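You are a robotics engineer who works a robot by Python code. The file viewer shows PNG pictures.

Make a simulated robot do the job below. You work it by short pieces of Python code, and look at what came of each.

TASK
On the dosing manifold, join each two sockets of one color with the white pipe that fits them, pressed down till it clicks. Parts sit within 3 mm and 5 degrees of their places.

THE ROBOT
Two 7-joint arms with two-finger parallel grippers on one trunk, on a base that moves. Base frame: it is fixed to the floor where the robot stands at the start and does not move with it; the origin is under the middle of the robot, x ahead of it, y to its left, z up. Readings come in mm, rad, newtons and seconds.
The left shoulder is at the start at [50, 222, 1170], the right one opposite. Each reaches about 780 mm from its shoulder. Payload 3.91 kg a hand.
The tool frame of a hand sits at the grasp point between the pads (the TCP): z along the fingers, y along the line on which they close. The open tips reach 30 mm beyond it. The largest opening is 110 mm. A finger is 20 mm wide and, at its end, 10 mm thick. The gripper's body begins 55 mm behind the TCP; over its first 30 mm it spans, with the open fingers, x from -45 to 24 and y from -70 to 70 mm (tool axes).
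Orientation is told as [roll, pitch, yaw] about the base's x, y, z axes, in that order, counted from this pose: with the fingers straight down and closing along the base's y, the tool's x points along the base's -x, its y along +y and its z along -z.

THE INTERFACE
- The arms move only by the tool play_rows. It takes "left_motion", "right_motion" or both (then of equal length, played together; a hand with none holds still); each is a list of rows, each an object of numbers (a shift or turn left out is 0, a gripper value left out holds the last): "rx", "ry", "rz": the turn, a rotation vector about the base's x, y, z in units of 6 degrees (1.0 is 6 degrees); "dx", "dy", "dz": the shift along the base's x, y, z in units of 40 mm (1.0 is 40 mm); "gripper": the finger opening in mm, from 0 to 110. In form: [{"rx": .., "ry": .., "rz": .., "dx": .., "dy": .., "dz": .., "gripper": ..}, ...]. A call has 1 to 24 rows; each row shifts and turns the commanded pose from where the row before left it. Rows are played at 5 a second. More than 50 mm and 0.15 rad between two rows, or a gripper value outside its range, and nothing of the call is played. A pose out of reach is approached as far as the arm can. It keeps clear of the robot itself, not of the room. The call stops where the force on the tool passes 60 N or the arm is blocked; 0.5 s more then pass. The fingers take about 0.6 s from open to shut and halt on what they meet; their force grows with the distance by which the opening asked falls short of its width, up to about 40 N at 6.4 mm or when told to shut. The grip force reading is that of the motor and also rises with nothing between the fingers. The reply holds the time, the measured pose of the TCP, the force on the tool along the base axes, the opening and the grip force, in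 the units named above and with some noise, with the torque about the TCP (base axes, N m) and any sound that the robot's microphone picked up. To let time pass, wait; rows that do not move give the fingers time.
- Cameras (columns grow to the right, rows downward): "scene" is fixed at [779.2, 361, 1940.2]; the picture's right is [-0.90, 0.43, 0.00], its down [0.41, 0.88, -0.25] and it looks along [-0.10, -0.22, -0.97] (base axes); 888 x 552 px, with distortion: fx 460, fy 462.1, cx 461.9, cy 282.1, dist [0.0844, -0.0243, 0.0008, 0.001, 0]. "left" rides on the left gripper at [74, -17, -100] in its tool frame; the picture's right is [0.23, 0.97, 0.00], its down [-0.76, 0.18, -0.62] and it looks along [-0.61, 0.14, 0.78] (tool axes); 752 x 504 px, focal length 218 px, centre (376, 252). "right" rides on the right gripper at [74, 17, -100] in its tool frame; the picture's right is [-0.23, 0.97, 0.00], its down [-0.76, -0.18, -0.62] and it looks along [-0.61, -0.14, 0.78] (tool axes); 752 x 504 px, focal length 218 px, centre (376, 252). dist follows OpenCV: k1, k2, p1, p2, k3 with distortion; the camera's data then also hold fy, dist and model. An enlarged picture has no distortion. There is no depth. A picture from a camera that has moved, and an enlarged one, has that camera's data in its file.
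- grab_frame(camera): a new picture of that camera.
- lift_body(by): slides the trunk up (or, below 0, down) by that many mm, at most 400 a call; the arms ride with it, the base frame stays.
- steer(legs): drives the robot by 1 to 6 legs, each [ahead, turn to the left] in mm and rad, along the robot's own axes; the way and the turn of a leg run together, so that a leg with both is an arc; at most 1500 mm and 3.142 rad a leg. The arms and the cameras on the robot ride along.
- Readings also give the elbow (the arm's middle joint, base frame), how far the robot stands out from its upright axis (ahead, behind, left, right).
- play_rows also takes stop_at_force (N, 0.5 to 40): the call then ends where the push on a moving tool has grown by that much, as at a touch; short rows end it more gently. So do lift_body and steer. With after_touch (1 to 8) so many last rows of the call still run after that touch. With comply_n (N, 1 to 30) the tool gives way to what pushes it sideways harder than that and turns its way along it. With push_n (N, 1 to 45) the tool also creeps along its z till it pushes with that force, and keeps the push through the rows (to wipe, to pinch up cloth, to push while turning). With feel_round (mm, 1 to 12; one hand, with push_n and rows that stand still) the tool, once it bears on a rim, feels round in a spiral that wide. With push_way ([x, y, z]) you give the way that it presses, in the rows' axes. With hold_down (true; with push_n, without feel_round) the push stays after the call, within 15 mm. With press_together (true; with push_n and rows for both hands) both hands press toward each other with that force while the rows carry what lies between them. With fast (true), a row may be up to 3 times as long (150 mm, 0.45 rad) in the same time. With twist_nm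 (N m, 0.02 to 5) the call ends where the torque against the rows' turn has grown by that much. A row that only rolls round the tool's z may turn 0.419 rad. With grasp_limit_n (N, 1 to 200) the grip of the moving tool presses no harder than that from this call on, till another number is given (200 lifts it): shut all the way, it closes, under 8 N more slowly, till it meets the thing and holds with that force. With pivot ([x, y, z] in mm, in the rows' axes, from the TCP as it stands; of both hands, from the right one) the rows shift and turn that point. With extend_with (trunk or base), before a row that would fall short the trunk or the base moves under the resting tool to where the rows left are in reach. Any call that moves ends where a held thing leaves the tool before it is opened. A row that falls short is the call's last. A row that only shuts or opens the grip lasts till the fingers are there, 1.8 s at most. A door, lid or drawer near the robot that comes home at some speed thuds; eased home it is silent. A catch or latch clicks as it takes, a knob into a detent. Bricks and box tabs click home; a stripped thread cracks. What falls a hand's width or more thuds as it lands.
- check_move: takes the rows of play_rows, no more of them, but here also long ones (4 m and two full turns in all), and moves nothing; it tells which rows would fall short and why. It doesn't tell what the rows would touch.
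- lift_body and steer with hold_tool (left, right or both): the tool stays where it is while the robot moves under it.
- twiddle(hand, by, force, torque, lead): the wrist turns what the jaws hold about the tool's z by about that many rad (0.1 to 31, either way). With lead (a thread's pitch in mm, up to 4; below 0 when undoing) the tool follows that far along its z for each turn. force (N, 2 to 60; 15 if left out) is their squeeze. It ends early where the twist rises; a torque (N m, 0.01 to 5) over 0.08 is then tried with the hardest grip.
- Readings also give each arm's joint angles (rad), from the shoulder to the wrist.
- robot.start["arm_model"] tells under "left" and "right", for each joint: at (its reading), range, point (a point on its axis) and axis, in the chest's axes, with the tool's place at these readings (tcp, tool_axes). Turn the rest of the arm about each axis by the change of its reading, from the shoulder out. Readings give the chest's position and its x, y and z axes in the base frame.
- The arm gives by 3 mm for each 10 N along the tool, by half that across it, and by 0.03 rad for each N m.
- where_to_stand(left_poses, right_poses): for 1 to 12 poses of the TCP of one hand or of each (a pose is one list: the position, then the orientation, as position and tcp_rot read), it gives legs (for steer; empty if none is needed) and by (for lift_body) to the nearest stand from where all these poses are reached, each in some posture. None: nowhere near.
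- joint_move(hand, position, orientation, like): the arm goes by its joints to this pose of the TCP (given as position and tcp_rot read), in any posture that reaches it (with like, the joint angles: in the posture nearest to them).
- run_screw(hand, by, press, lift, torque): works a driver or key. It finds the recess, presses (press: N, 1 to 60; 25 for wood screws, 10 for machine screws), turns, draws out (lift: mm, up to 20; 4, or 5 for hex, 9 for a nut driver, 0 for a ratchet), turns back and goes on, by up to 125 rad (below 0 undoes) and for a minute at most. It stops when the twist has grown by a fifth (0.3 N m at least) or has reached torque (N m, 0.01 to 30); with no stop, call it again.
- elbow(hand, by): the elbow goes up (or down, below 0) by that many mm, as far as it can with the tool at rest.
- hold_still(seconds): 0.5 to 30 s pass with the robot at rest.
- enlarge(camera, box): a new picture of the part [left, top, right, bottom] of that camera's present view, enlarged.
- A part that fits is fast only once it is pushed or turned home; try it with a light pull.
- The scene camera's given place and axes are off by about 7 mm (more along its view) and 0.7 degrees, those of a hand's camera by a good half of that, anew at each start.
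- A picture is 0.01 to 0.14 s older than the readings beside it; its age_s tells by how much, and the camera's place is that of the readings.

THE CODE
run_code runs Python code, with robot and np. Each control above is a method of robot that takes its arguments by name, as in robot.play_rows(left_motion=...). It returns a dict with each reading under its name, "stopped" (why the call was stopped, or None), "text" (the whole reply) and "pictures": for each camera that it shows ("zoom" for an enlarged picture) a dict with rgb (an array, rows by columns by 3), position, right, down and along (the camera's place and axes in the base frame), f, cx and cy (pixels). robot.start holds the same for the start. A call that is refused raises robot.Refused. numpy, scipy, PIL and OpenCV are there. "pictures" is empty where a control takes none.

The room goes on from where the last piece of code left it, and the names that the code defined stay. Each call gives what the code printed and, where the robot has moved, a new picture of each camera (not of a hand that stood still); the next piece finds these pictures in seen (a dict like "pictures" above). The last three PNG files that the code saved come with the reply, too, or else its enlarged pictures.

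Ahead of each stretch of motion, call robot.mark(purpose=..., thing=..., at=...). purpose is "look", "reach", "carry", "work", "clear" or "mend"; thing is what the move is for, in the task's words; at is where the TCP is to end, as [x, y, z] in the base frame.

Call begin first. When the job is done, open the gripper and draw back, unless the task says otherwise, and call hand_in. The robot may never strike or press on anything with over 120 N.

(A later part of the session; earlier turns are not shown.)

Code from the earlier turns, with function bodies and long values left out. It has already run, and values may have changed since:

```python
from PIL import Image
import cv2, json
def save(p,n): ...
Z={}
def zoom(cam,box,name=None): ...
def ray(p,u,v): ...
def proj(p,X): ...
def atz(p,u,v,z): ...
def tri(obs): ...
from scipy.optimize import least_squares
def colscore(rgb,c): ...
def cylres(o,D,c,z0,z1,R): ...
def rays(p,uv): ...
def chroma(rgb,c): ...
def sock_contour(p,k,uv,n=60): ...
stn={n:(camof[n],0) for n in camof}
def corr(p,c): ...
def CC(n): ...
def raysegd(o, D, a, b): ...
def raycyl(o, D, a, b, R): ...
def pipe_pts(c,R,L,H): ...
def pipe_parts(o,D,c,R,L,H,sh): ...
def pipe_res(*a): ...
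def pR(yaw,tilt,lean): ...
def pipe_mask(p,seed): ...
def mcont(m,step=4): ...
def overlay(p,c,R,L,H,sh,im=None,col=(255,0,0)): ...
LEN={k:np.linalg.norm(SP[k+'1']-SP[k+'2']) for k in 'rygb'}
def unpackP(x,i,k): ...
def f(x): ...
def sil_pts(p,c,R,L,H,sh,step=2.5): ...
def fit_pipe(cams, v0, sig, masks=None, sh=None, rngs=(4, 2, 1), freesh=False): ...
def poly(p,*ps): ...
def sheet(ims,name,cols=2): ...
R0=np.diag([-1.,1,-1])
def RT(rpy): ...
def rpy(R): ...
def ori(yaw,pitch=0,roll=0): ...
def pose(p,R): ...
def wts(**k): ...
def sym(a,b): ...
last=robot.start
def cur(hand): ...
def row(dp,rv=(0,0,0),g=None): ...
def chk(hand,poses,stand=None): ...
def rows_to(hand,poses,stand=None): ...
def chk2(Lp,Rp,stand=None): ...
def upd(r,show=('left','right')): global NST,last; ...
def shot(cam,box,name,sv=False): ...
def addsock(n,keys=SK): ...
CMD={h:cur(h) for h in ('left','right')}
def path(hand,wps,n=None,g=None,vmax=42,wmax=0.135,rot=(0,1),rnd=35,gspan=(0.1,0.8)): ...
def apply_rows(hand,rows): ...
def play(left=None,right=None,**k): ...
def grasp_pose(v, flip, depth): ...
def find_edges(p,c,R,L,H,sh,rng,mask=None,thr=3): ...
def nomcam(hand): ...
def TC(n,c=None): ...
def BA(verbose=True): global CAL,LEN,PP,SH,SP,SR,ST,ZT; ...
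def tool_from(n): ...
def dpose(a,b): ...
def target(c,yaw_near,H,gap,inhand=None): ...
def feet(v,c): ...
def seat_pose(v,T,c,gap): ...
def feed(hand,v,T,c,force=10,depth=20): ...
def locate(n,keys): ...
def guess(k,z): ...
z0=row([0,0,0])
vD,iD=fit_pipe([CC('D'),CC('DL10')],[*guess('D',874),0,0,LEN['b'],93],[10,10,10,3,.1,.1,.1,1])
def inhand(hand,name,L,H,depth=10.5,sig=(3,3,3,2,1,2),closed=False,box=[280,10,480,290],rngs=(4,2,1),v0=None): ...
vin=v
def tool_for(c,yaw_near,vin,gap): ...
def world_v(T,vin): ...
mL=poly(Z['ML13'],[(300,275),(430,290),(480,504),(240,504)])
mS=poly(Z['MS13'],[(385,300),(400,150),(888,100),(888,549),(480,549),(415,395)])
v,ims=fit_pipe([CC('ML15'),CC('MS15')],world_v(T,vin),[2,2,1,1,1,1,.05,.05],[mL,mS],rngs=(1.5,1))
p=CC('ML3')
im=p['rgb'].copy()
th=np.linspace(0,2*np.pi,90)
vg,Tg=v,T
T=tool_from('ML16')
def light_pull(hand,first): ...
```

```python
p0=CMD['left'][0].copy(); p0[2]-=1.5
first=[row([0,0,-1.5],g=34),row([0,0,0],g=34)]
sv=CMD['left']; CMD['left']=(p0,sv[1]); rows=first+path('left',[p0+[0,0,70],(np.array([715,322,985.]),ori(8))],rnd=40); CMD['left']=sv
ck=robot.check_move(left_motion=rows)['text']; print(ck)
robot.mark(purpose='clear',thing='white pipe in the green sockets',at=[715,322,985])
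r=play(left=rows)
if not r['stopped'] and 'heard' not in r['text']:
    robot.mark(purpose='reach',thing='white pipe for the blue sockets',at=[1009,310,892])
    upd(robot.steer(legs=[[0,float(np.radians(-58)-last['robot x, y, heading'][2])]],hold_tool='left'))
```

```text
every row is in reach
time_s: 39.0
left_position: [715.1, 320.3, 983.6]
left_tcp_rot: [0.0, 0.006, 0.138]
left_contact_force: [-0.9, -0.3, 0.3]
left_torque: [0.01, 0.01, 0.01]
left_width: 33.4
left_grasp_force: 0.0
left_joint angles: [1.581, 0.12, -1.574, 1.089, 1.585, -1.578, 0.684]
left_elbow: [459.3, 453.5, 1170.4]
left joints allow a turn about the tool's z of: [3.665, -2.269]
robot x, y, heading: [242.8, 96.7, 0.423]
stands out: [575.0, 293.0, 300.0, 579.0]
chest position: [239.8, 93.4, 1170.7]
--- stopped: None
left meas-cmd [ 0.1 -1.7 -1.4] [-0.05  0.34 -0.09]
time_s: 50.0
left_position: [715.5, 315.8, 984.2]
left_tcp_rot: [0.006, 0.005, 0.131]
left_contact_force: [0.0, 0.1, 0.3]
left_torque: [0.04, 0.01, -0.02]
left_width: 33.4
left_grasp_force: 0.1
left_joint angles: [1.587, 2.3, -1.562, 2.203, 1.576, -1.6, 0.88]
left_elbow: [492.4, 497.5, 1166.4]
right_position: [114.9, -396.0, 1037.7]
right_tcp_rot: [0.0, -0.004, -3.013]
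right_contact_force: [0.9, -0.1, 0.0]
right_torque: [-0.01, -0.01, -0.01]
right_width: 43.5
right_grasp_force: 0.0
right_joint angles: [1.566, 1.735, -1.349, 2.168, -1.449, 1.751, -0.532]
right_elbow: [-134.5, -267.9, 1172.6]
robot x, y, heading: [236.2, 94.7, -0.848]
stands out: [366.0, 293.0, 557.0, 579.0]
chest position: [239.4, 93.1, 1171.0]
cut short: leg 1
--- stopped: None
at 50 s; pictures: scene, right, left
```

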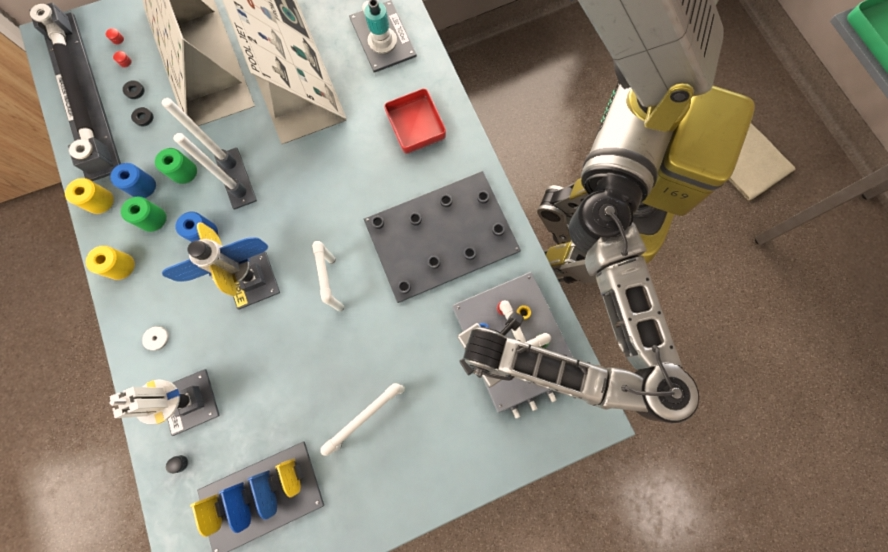

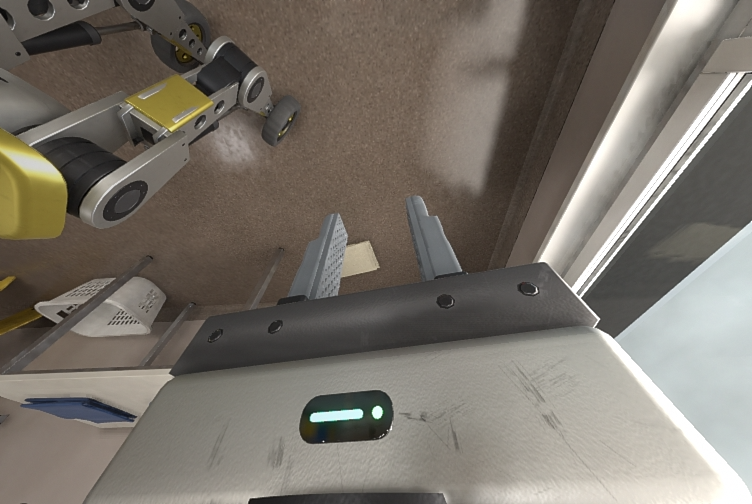

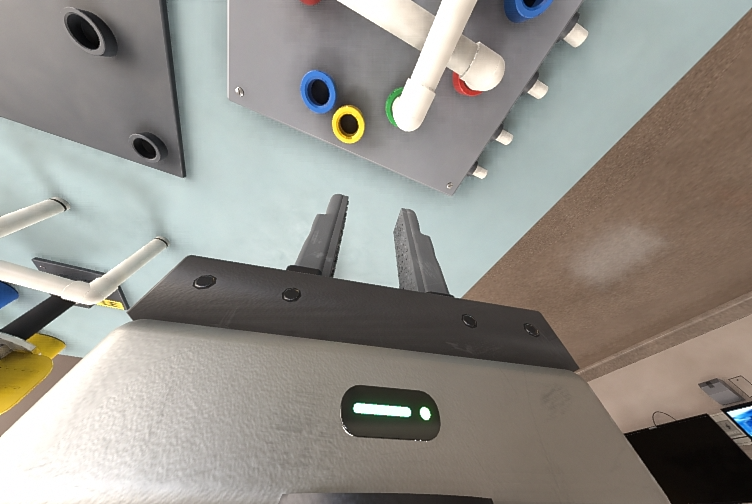

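```python
shot('left',[220,0,600,200],'ML18'); locate('ML18',['b2','y2','b1','g2']); T=tool_from('ML18'); print(dpose(T,cur('left')))
CMD['left']=T; CMD['right']=cur('right')
def gposeD(t,depth=9.5):
    U=pR(vD[3],t,0); return vD[:3]+U[:,2]*(30-depth),U@R0
for t in (0,-8,-12,-15):
    gp,gR=gposeD(t); pre=gp-gR[:,2]*48
    print(t,gp,end=' '); chk('left',[(pre,gR),(gp,gR),(gp+[0,0,50],gR),(gp+[-60,0,150],gR)])
    print('  with margin',end=' '); chk('left',[(pre,gR),(gp+[15,3,0],gR)])
```

```text
ML18 loc [-1.29  0.12 -0.49  0.48 -0.3  -1.61] ['b2', 'y2', 'g2'] res 0.09698770016921551
(array([ 1.19,  0.76, -0.31]), array([-0.12,  0.12,  0.15]))
0 [1009.38  310.33  892.97] left every row is in reach
  with margin left left hand would fall short: row 2 (row 2: the arm is stretched; short by 34.0 mm and 0.0 rad; no clear posture reaches the last pose from here; it does with the base 200.0 mm ahead and 0.0 to the left; it does with the tool turned by [0.14, -0.506, 0.0] rad about the base axes; with extend_with the robot looks for a place from which the rows are in reach)
-8 [1006.63  309.55  892.78] left every row is in reach
  with margin left every row is in reach
-12 [1005.28  309.17  892.53] left every row is in reach
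  with margin left every row is in reach
-15 [1004.27  308.89  892.28] left every row is in reach
  with margin left every row is in reach
at 50 s; pictures: scene, 149_zoom.png
```

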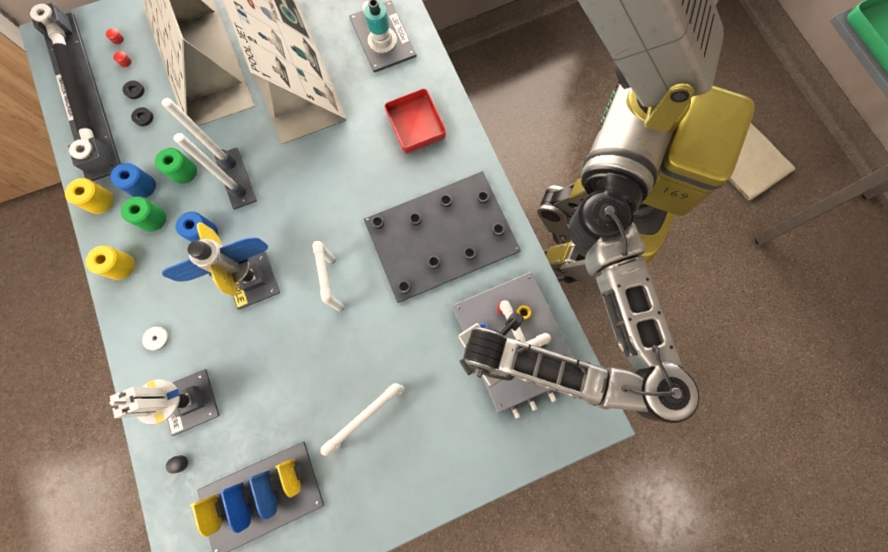

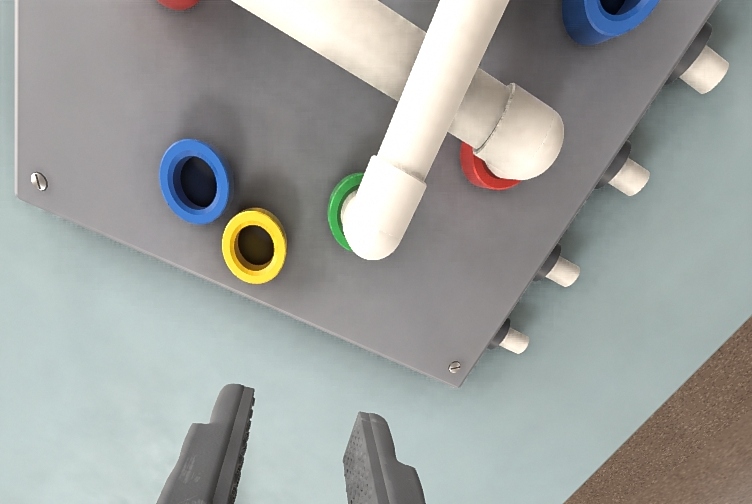

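```python
gp,gR=gposeD(-10); pre=gp-gR[:,2]*46
robot.mark(purpose='reach',thing='white pipe for the blue sockets',at=gp.round(1).tolist())
play(left=path('left',[pre+[-25,0,22],(pre,gR)],g=56,rnd=40,vmax=36))
shot('left',[270,20,490,300],'DL19'); shot('scene',[310,375,415,465],'DS19')
vD2,ims=fit_pipe([CC('DL19')],[*vD[:4],0,0,LEN['b'],92.8],[10,10,10,3,.15,.15,.05,.1],rngs=(4,2,1)); sheet(ims+[Z['DS19']['rgb']],'ov.png')
T=tool_from('DL19'); print(vD2[:4]-vD[:4],'cam-cmd',dpose(T,CMD['left']),'cam-read',dpose(T,cur('left')))
```

```text
time_s: 52.5
left_position: [998.5, 306.5, 938.2]
left_tcp_rot: [-0.001, -0.171, 0.268]
left_contact_force: [0.8, 0.3, 0.0]
left_torque: [0.0, 0.02, 0.0]
left_width: 54.7
left_grasp_force: 0.0
left_joint angles: [1.48, 1.491, -1.637, 0.962, 1.557, -1.293, 0.6]
left_elbow: [688.7, 364.8, 1162.4]
left joints allow a turn about the tool's z of: [3.491, -2.269]
robot x, y, heading: [236.2, 94.7, -0.848]
stands out: [400.0, 293.0, 747.0, 579.0]
chest position: [238.1, 93.5, 1167.3]
--- stopped: None
left meas-cmd [ 0.24 -0.7   0.24] [-0.11  0.18 -0.38]
fit [1009.55  311.72  872.14   15.77    0.01    0.    191.21   92.8    10.05   11.89   19.78   19.52] 
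 sd [0.55 0.19 0.37 0.03 0.14 0.08 0.05 0.1 ] med res 0.05674836103945065 [196]
[ 0.18  1.39 -0.33  0.05] cam-cmd (array([-0.6 ,  0.58,  0.5 ]), array([-0.04,  0.13, -0.07])) cam-read (array([-0.83,  1.28,  0.27]), array([ 0.07, -0.05,  0.3 ]))
at 52 s; pictures: scene, left, ov.png
```

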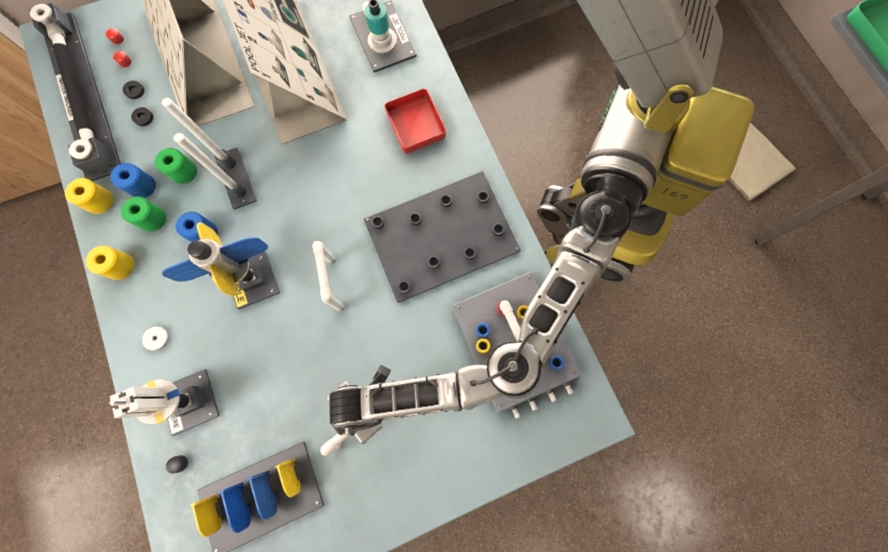

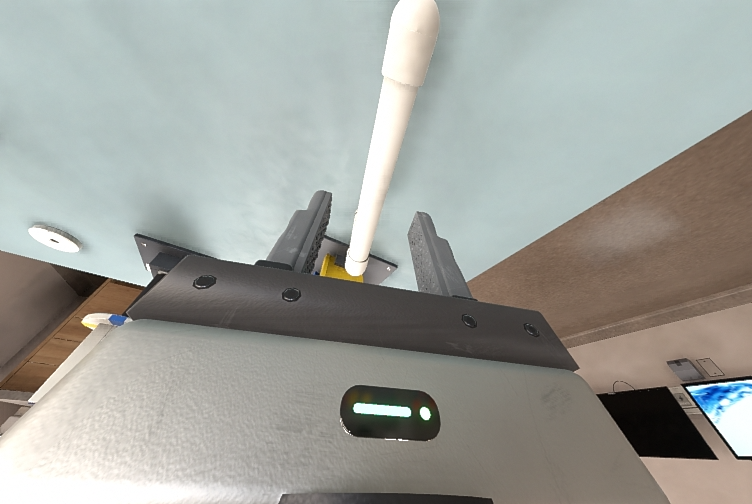

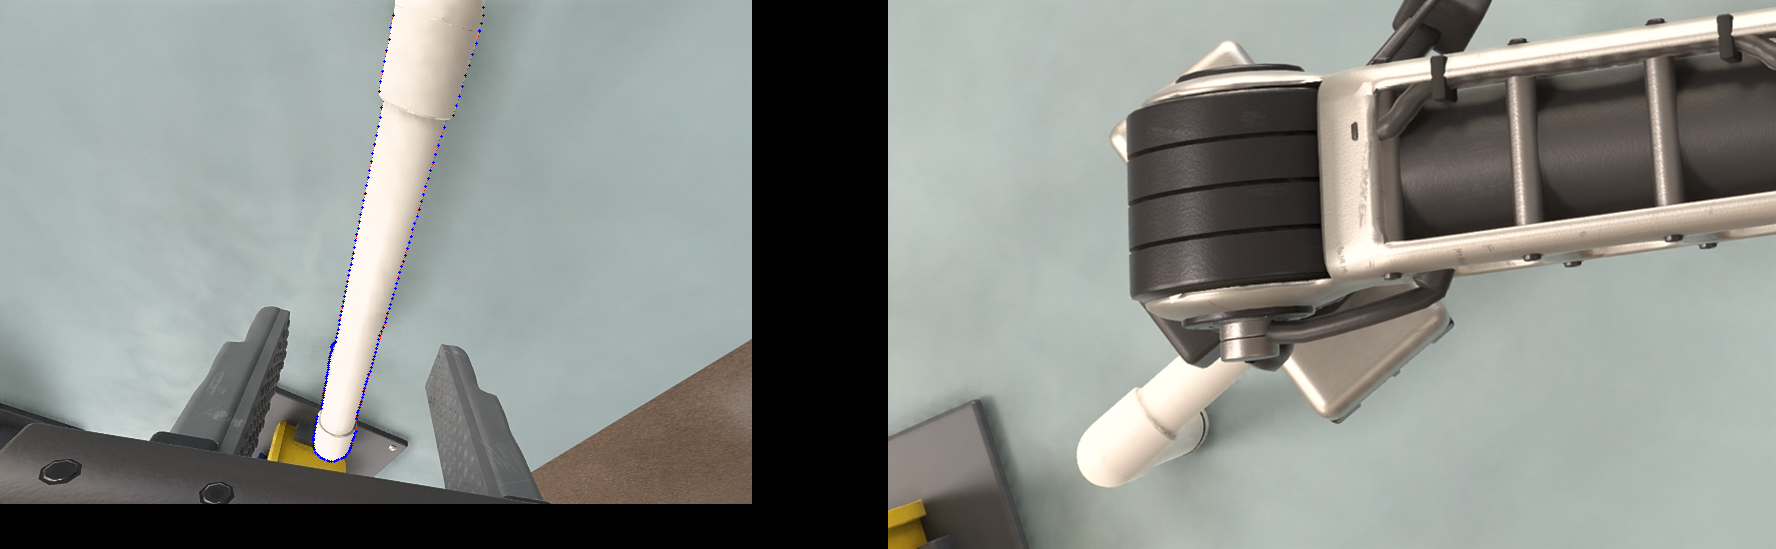

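```python
CMD['left']=T; vD0=vD.copy(); vD=vD2; gp,gR=gposeD(-10,9.3)
play(left=path('left',[(gp,gR)],n=5,g=34,gspan=(.3,1)))
v,ims=inhand('left','DL20',LEN['b'],92.8,sig=(2,3,3,2,.3,.3),box=[280,0,490,290],v0=[0,0,-20.7,0,10,0])
if abs(v[1])<3 and abs(v[2]+20.7)<3:
    U=CMD['left'][1]@R0
    play(left=[row(U@[0,v[1],(v[2]+20.7)*.7],g=26),row([0,0,0],g=0)])
    vin,im2=inhand('left','DL21',LEN['b'],92.8,sig=(2,3,3,1,.3,1),box=[280,0,490,290],v0=[v[0],0,-20.7,0,v[4],0]); ims+=im2
    shot('scene',[310,375,415,465],'DS21'); ims.append(Z['DS21']['rgb'])
sheet(ims,'ov.png')
```

```text
time_s: 53.8
left_position: [1006.3, 309.0, 891.9]
left_tcp_rot: [0.001, -0.171, 0.269]
left_contact_force: [0.1, 0.6, 0.7]
left_torque: [0.01, -0.03, 0.0]
left_width: 33.6
left_grasp_force: 0.0
left_joint angles: [1.389, 1.403, -1.751, 0.82, 1.707, -1.14, 0.536]
left_elbow: [698.1, 348.5, 1154.2]
left joints allow a turn about the tool's z of: [3.491, -2.443]
robot x, y, heading: [236.2, 94.7, -0.848]
stands out: [404.0, 293.0, 755.0, 579.0]
chest position: [238.5, 93.7, 1172.2]
--- stopped: None
left meas-cmd [ 0.21 -1.74 -0.63] [-0.    0.21 -0.35]
fit [ -0.58   0.72 -19.29   0.01  10.03   0.   191.21  92.8   10.05  11.89  19.78  19.52] 
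 sd [0.95 0.08 0.6  0.07 0.24 0.13 0.01 0.01] med res 0.07675130133666891 [138]
time_s: 54.5
left_position: [1007.6, 309.4, 892.5]
left_tcp_rot: [0.001, -0.173, 0.269]
left_contact_force: [0.3, 0.5, -0.4]
left_torque: [0.04, 0.03, 0.0]
left_width: 18.7
left_grasp_force: 39.9
left_joint angles: [1.391, 1.408, -1.749, 0.826, 1.702, -1.141, 0.536]
left_elbow: [700.1, 348.1, 1154.3]
left joints allow a turn about the tool's z of: [3.491, -2.443]
robot x, y, heading: [236.2, 94.7, -0.848]
stands out: [403.0, 293.0, 756.0, 579.0]
chest position: [238.5, 93.6, 1172.2]
--- stopped: None
left meas-cmd [ 1.87 -1.98 -1.  ] [ 0.03  0.1  -0.35]
fit [ -0.41   0.03 -20.08  -0.35  10.03  -0.   191.21  92.8   10.05  11.89  19.78  19.52] 
 sd [1.93 0.13 0.66 0.09 0.29 1.   0.01 0.01] med res 0.04539867570871476 [76]
at 55 s; pictures: scene, left, ov.png
```

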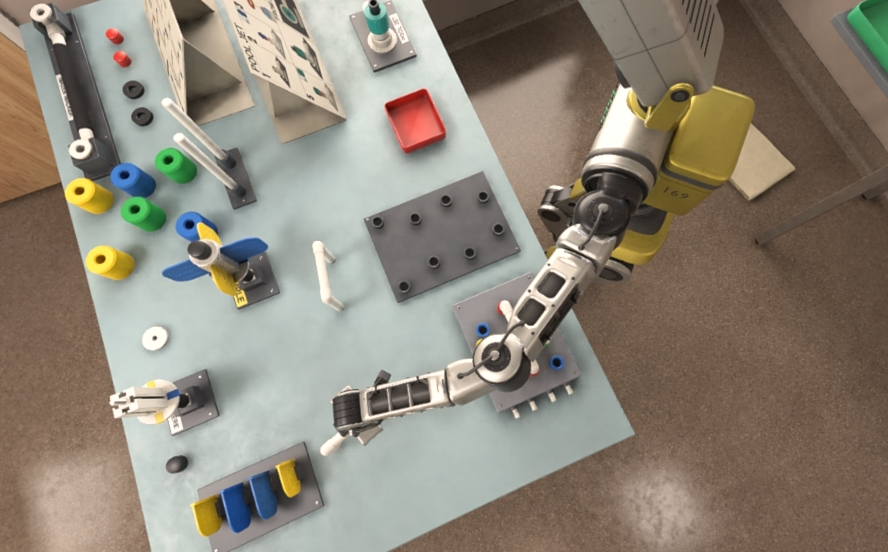

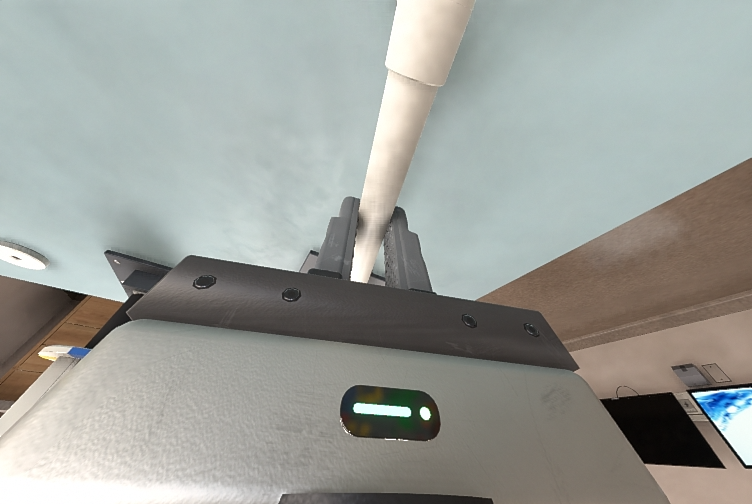

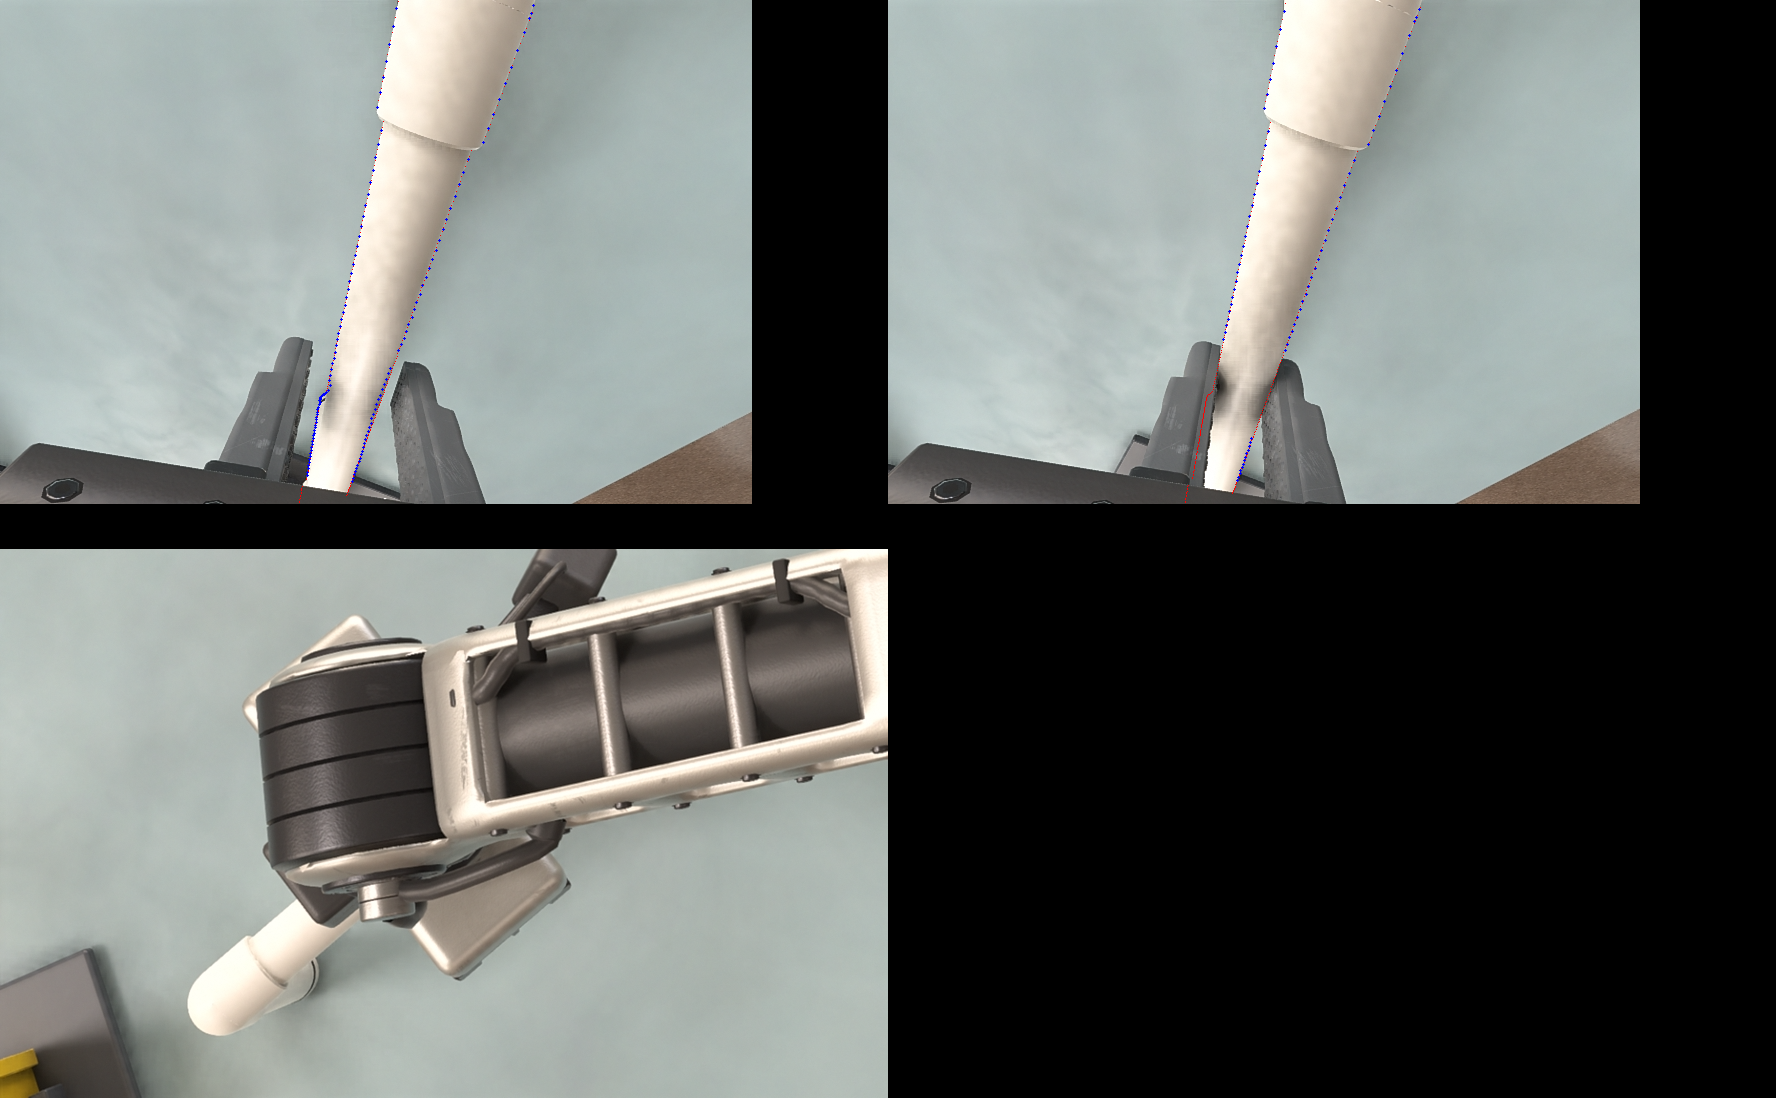

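```python
CMD['left']=cur('left'); p0=CMD['left'][0]
vin[0]=-1.0
tp,tR=tool_for('b',-49,vin,11); print(tp,np.degrees(rpy(tR)))
rows=path('left',[p0+[-8,-2,55],(np.array([742,290,1028.]),tR)],rot=(.12,1),rnd=40); print(len(rows))
ck=robot.check_move(left_motion=rows)['text']; print(ck)
if ck.startswith('every'):
    robot.mark(purpose='carry',thing='white pipe for the blue sockets',at=(tp-[0,0,28.4]).round(1).tolist())
    r=play(left=rows)
    if not r['stopped']: upd(robot.steer(legs=[[0,float(np.radians(-5)-last['robot x, y, heading'][2])]],hold_tool='left'))
```

```text
[612.15 320.42 951.45] [ -0.06 -10.03 -48.93]
12
every row is in reach
time_s: 57.4
left_position: [740.5, 291.6, 1027.2]
left_tcp_rot: [0.003, -0.185, -0.848]
left_contact_force: [0.0, -0.2, -1.1]
left_torque: [0.0, 0.04, -0.01]
left_width: 18.7
left_grasp_force: 39.9
left_joint angles: [1.665, 2.286, -1.443, 2.189, 1.651, -1.585, -0.094]
left_elbow: [496.4, 496.0, 1156.3]
left joints allow a turn about the tool's z of: [2.793, -3.142]
robot x, y, heading: [236.2, 94.7, -0.848]
stands out: [366.0, 293.0, 563.0, 579.0]
chest position: [238.6, 93.7, 1172.1]
--- stopped: None
left meas-cmd [-1.5  1.6 -0.8] [-0.28 -0.55  0.39]
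time_s: 64.5
left_position: [738.0, 293.1, 1027.1]
left_tcp_rot: [0.0, -0.177, -0.842]
left_contact_force: [0.0, 0.9, -1.6]
left_torque: [0.0, -0.01, 0.01]
left_width: 18.7
left_grasp_force: 40.3
left_joint angles: [1.599, 0.937, -1.464, 1.719, 1.602, -1.517, 0.023]
left_elbow: [516.6, 524.2, 1177.7]
right_position: [489.7, -345.5, 1038.8]
right_tcp_rot: [-0.002, -0.006, -2.245]
right_contact_force: [1.1, -0.4, 0.7]
right_torque: [0.0, -0.01, 0.0]
right_width: 43.5
right_grasp_force: 0.1
right_joint angles: [1.548, 1.733, -1.333, 2.166, -1.449, 1.752, -0.531]
right_elbow: [216.9, -427.1, 1178.1]
robot x, y, heading: [240.3, 93.6, -0.077]
stands out: [532.0, 293.0, 515.0, 579.0]
chest position: [237.6, 94.6, 1169.7]
--- stopped: None
at 64 s; pictures: scene, right, left
```

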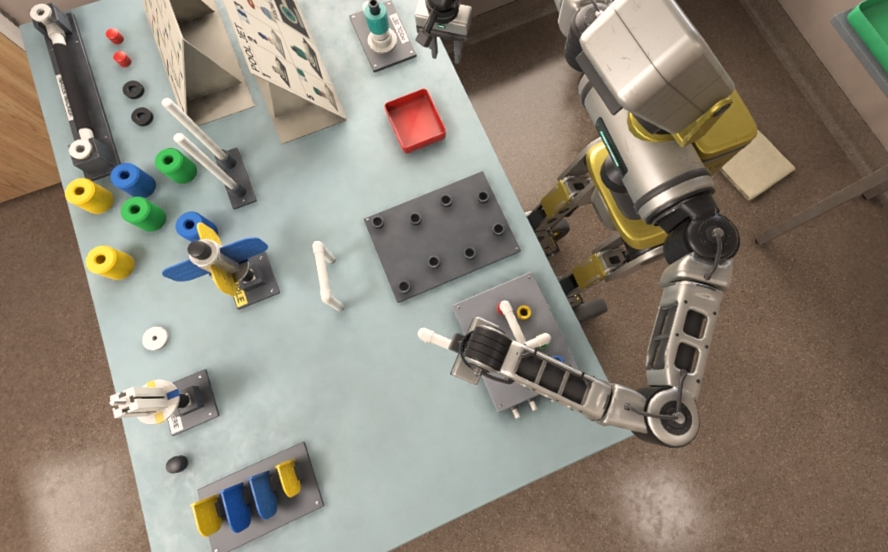

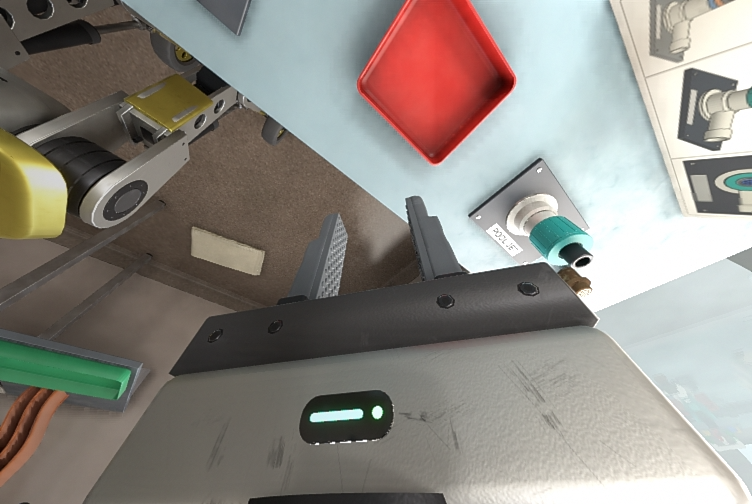

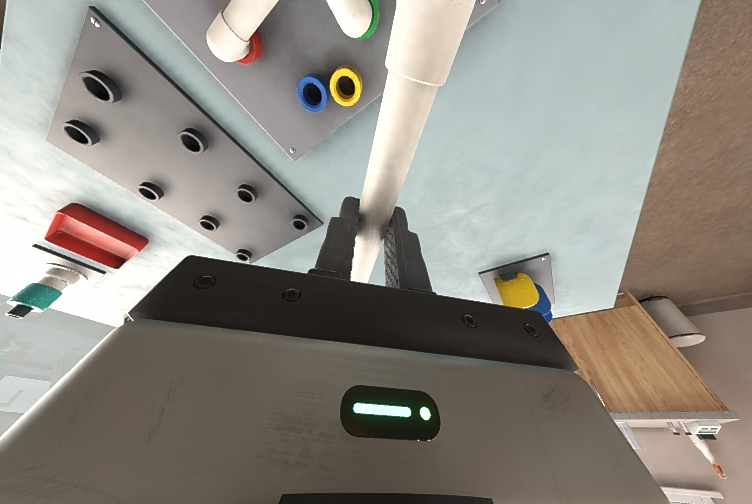

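```python
shot('left',[200,0,520,215],'ML23'); locate('ML23',['b2','y2','r1','g2']); T=tool_from('ML23'); print(dpose(T,cur('left'))); T23=T
shot('scene',[400,305,490,365],'DS23')
CMD['left']=T
rows=path('left',[np.r_[tp[:2],1022],(tp,tR)],rnd=40,vmax=32); print(len(rows))
ck=robot.check_move(left_motion=rows)['text']; print(ck)
if ck.startswith('every'):
    play(left=rows)
    shot('left',[170,0,620,300],'ML24',1); shot('scene',[465,290,575,385],'MS24',1); save(Z['DS23'],'DS23.png')
```

```text
ML23 loc [ 0.53 -1.18  0.23  0.79  0.17  0.62] ['b2', 'y2'] res 0.09882358287422421
(array([ 1.39,  1.11, -0.77]), array([-0.03, -0.04,  0.19]))
8
every row is in reach
time_s: 66.5
left_position: [612.5, 318.6, 951.1]
left_tcp_rot: [0.0, -0.174, -0.858]
left_contact_force: [0.2, -0.1, -1.3]
left_torque: [0.03, -0.01, -0.03]
left_width: 18.7
left_grasp_force: 40.4
left_joint angles: [1.4, 1.292, -1.504, 2.253, 1.438, -1.353, 0.19]
left_elbow: [428.0, 582.2, 1154.0]
left joints allow a turn about the tool's z of: [3.142, -2.793]
robot x, y, heading: [240.2, 93.6, -0.077]
stands out: [404.0, 293.0, 565.0, 579.0]
chest position: [237.5, 94.6, 1169.7]
--- stopped: None
left meas-cmd [ 0.35 -1.82 -0.35] [ 0.08 -0.01 -0.22]
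at 66 s; pictures: scene, left, ML24.png, MS24.png, DS23.png
```

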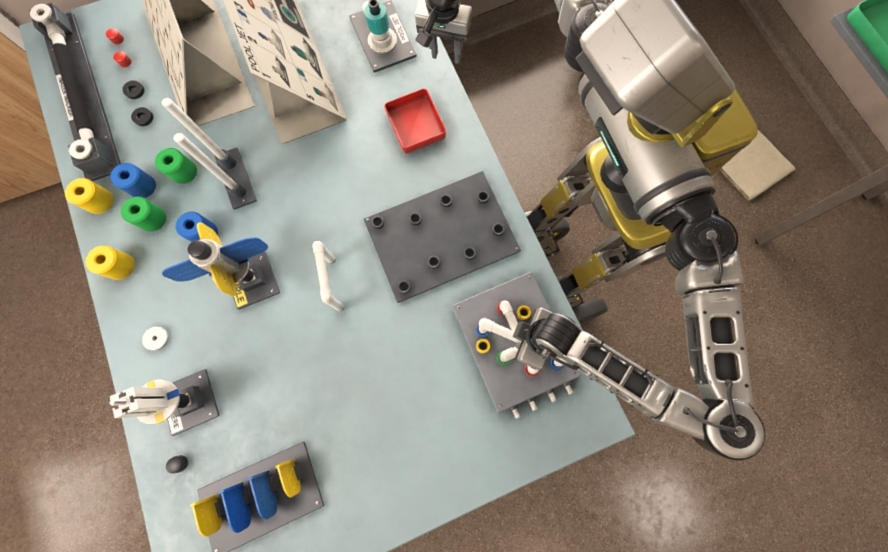

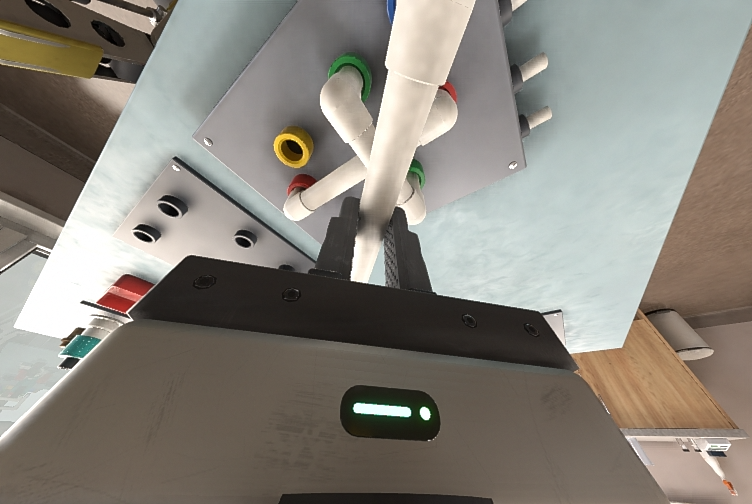

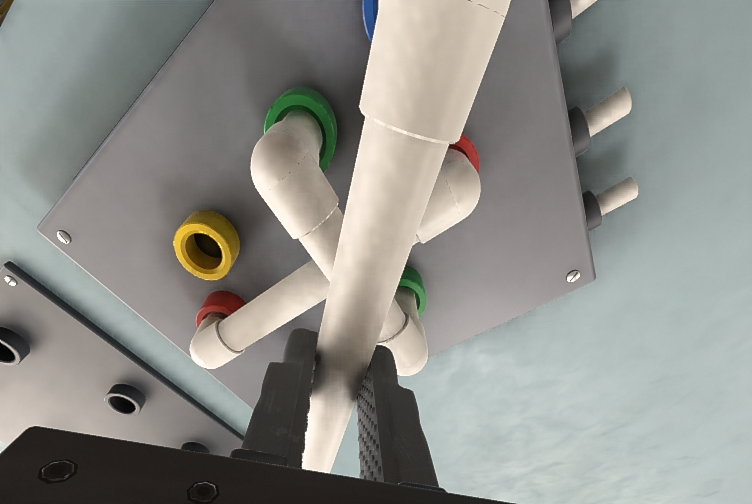

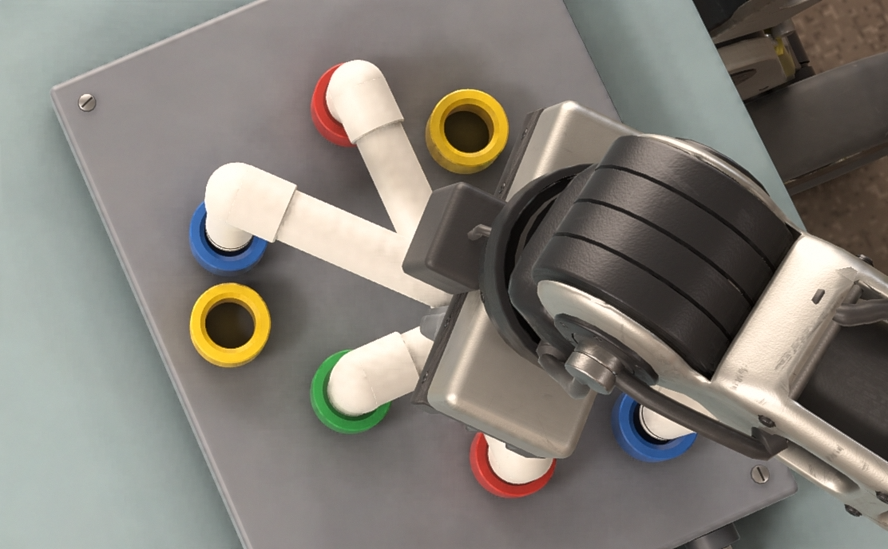

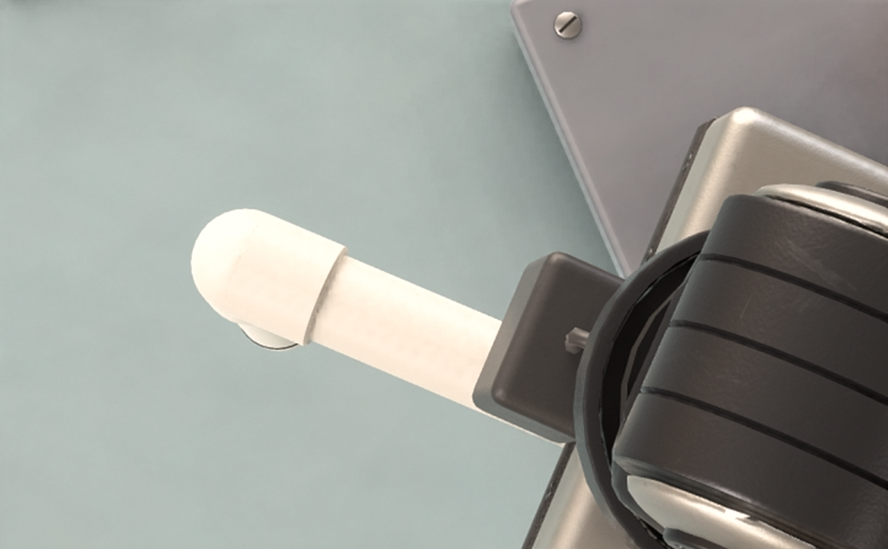

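```python
def locate(n,keys,marks={}):
    h=stn[n][0]; cs={}
    for k in keys:
        q=proj(CC(n),np.r_[SP[k],ZT])[0]
        for off in ([0,0],[0,-25],[20,0],[-20,0],[0,25]):
            c=sock_contour(Z[n],k,q+off)
            if c is not None and len(c)>8: cs[k]=c; break
    x=np.zeros(6)
    for sc in (.6,.15):
        def f(x):
            p=corr(Z[n],CAL[h]+x); e=np.concatenate([cylres(*rays(p,uv),SP[k],ZT-SH,ZT,SR) for k,uv in cs.items()])
            return np.concatenate([np.sign(e)*sc*np.sqrt(np.log1p((e/sc)**2))/0.3,x/[1,1,1,2,2,2]]+[(proj(p,PP[k])[0]-uv)/.7 for k,uv in marks.items()])
        r=least_squares(f,x,method='lm'); x=r.x
    ST[stn[n]]=x; print(n,'loc',x,list(cs),'res',np.median(abs(r.fun))*.3,r.fun[len(r.fun)-2*len(marks):]*.7)
locate('ML24',['y1','g1','r1','g2','r2'],{'s1':(63.5,237),'s3':(573,276)}); T=tool_from('ML24'); print('cam-cmd',dpose(T,CMD['left']),'cam-read',dpose(T,cur('left')))
v0=world_v(T,vin); print(v0,'\n',feet(v0,'b'))
mL=poly(Z['ML24'],[(270,325),(420,335),(450,504),(220,504)],[(320,195),(355,195),(340,310),(310,310)],[(430,130),(480,130),(430,260),(400,260)],[(385,280),(420,280),(400,340),(370,340)])
mS=poly(Z['MS24'],[(385,200),(560,90),(888,150),(888,549),(700,430),(630,385),(570,470),(400,400)])
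v,ims=fit_pipe([CC('ML24'),CC('MS24')],v0,[2,2,.7,1,.3,1,.05,.05],[mL,mS],rngs=(2,1)); print(feet(v,'b')); print('in hand',T[1].T@(v[:3]-T[0])); sheet(ims,'ov.png')
```

```text
ML24 loc [ 0.28 -0.28  0.23  0.27 -0.08  1.  ] ['y1', 'g1', 'r1', 'g2', 'r2'] res 0.10712281342892406 [-0.14 -0.16 -0.11  0.14]
cam-cmd (array([ 0.26, -0.02, -0.19]), array([0.14, 0.03, 0.03])) cam-read (array([-0.09,  1.8 ,  0.15]), array([0.05, 0.04, 0.25]))
[614.06 318.56 931.3  -49.26   0.12   0.07 191.21  92.8 ] 
 [[ 0.16  0.22 11.01]
 [ 0.24  0.29 10.59]]
fit [614.43 318.62 930.84 -49.11   0.01  -0.55 191.22  92.8   10.05  11.89  19.78  19.52] 
 sd [0.07 0.1  0.36 0.04 0.08 0.06 0.05 0.05] med res 0.06187335039503666 [27, 159]
[[-0.3  -0.68 10.37]
 [ 0.18 -0.28 10.33]]
in hand [ 0.88  0.35 20.56]
at 66 s; pictures: ov.png
```

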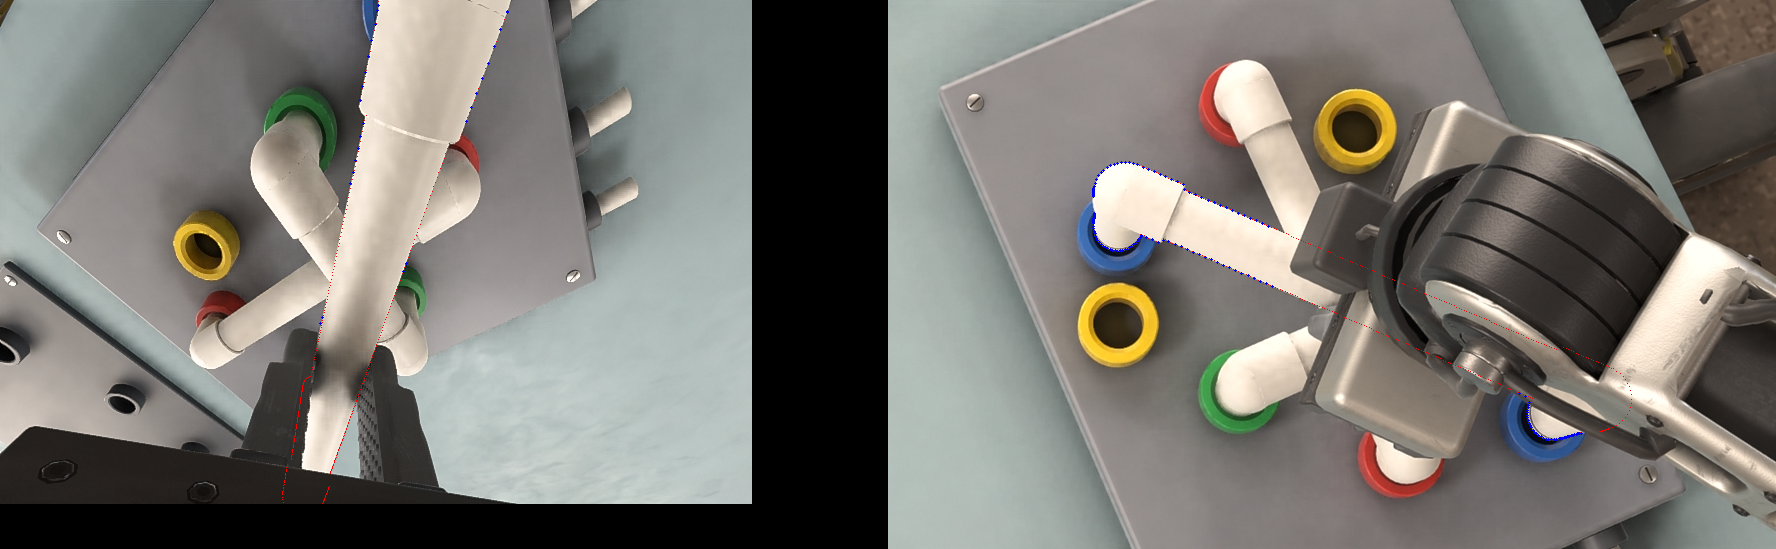

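```python
vb,Tb=v,T
robot.mark(purpose='work',thing='white pipe into the blue sockets',at=seat_pose(v,T,'b',-17.4)[0].round(1).tolist())
feed('left',v,T,'b',force=18,depth=23.5);
shot('left',[170,0,620,300],'ML25'); shot('scene',[465,290,575,385],'MS25')
locate('ML25',['y1','g1','r1','g2','r2']); T=tool_from('ML25'); print('depth',T[0][2]-Tb[0][2]+feet(vb,'b')[:,2].mean(),dpose(T,CMD['left']))
sheet([Z['ML25']['rgb'],Z['MS25']['rgb']],'ov.png')
```

```text
time_s: 68.6
left_position: [611.6, 320.6, 923.3]
left_tcp_rot: [0.011, -0.174, -0.86]
left_contact_force: [1.3, -0.1, 11.5]
left_torque: [0.04, 0.14, 0.03]
left_width: 18.7
left_grasp_force: 40.1
left_joint angles: [1.374, 1.281, -1.588, 2.239, 1.353, -1.276, 0.201]
left_elbow: [428.5, 579.4, 1152.5]
left joints allow a turn about the tool's z of: [3.142, -2.793]
robot x, y, heading: [240.2, 93.6, -0.077]
stands out: [403.0, 293.0, 563.0, 580.0]
chest position: [237.5, 93.3, 1170.2]
heard: snap
--- stopped: None
left meas-cmd [-0.04  0.4   5.9 ] [ 0.01 -0.09 -0.07]
depth in socket 17.601863865158407
ML25 loc [ 1.31 -1.12 -0.8   1.42  0.61  1.28] ['y1', 'g1', 'r1', 'g2', 'r2'] res 0.1344803499138171 []
depth -17.737712539516338 (array([0.06, 0.09, 5.76]), array([ 0.05, -0.03,  0.17]))
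at 69 s; pictures: scene, left, ov.png
```

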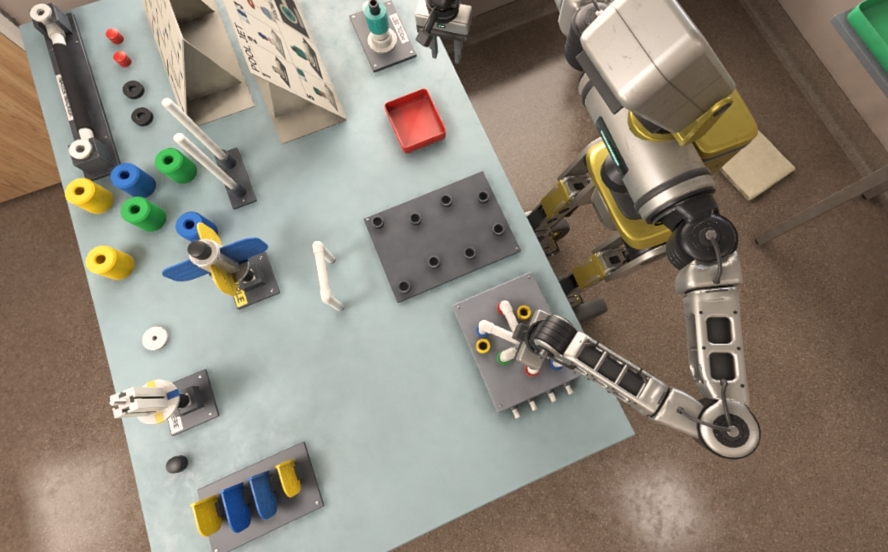

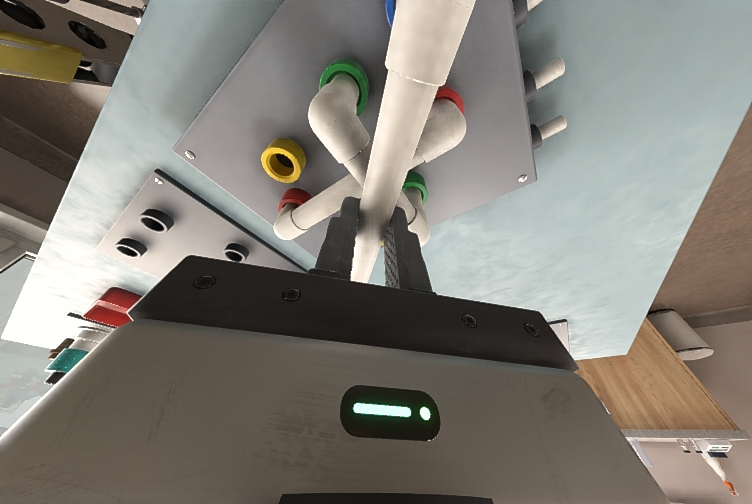

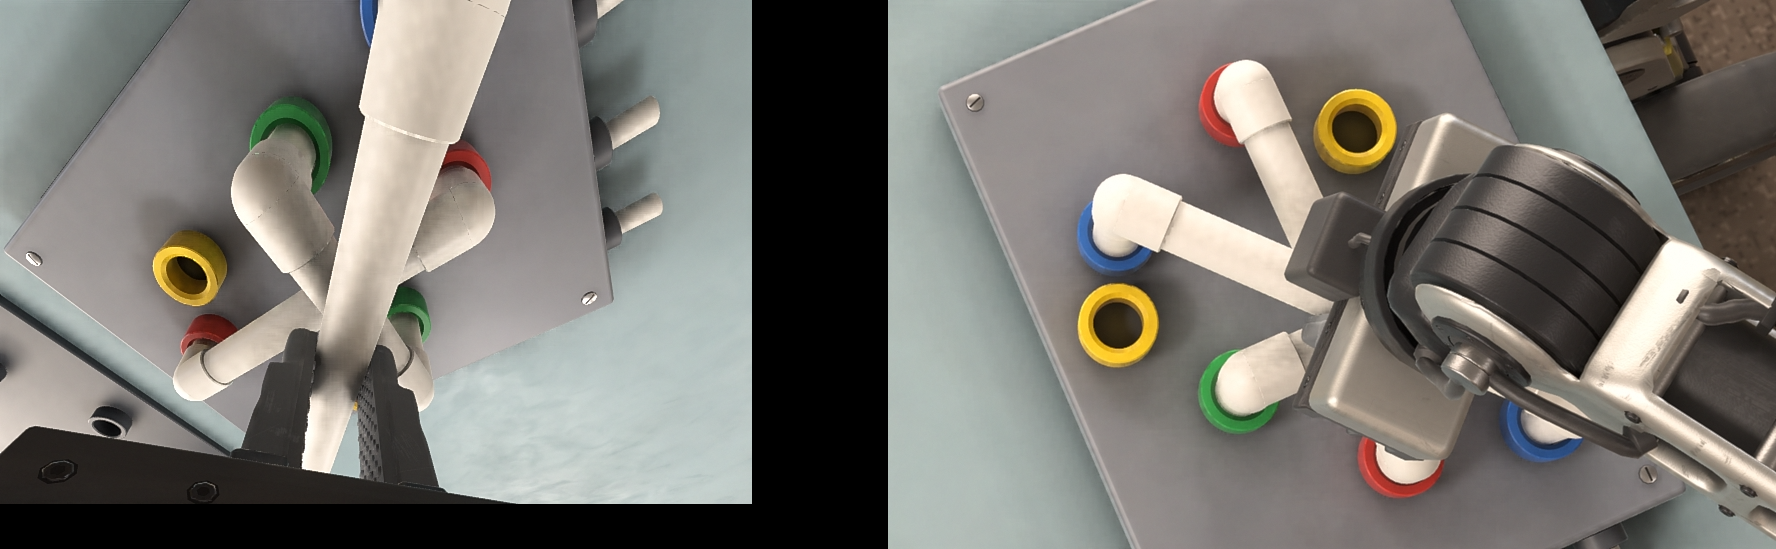

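```python
robot.mark(purpose='work',thing='white pipe in the blue sockets (light pull)',at=[611.6,320.4,923.3])
play(left=[row([0,0,4.3]),row([0,0,2.8]),z0,z0,z0]);
vC,iC=fit_pipe([CC('C')],[*guess('C',898),0,0,LEN['y'],117.8],[10,10,.5,3,.1,.1,.1,.3])
for psi in (36,40,45):
    print(psi,end=' '); g=vC[:3]+[0,0,19.5]
    chk('right',[(g+[0,0,50],ori(-102)),(g+[12,0,0],ori(-102)),(g+[-10,0,90],ori(-102)),([629,265,1075],ori(-166.6)),([629,265,947],ori(-166.6))],(239,93.6,psi))
```

```text
time_s: 69.6
left_position: [611.6, 320.7, 923.3]
left_tcp_rot: [0.011, -0.174, -0.86]
left_contact_force: [2.7, -0.9, -4.6]
left_mean force: [2.07, -1.48, -4.8]
left_torque: [-0.06, -0.1, 0.02]
left_width: 18.7
left_grasp_force: 40.1
left_joint angles: [1.374, 1.283, -1.587, 2.244, 1.353, -1.278, 0.204]
left_elbow: [430.5, 582.0, 1148.5]
left joints allow a turn about the tool's z of: [3.142, -2.793]
robot x, y, heading: [240.2, 93.5, -0.077]
stands out: [403.0, 293.0, 564.0, 579.0]
chest position: [238.9, 93.8, 1170.4]
--- stopped: None
left meas-cmd [-0.04  0.5  -1.2 ] [ 0.01 -0.09 -0.07]
fit [962.44 -31.5  897.85  78.06   0.12   0.14 129.85 117.74  10.05  11.89  19.78  19.52] 
 sd [0.09 0.19 0.45 0.04 0.06 0.04 0.08 0.27] med res 0.04858893690176628 [318]
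36 right every row is in reach
40 right every row is in reach
45 right every row is in reach
at 70 s; pictures: scene
```

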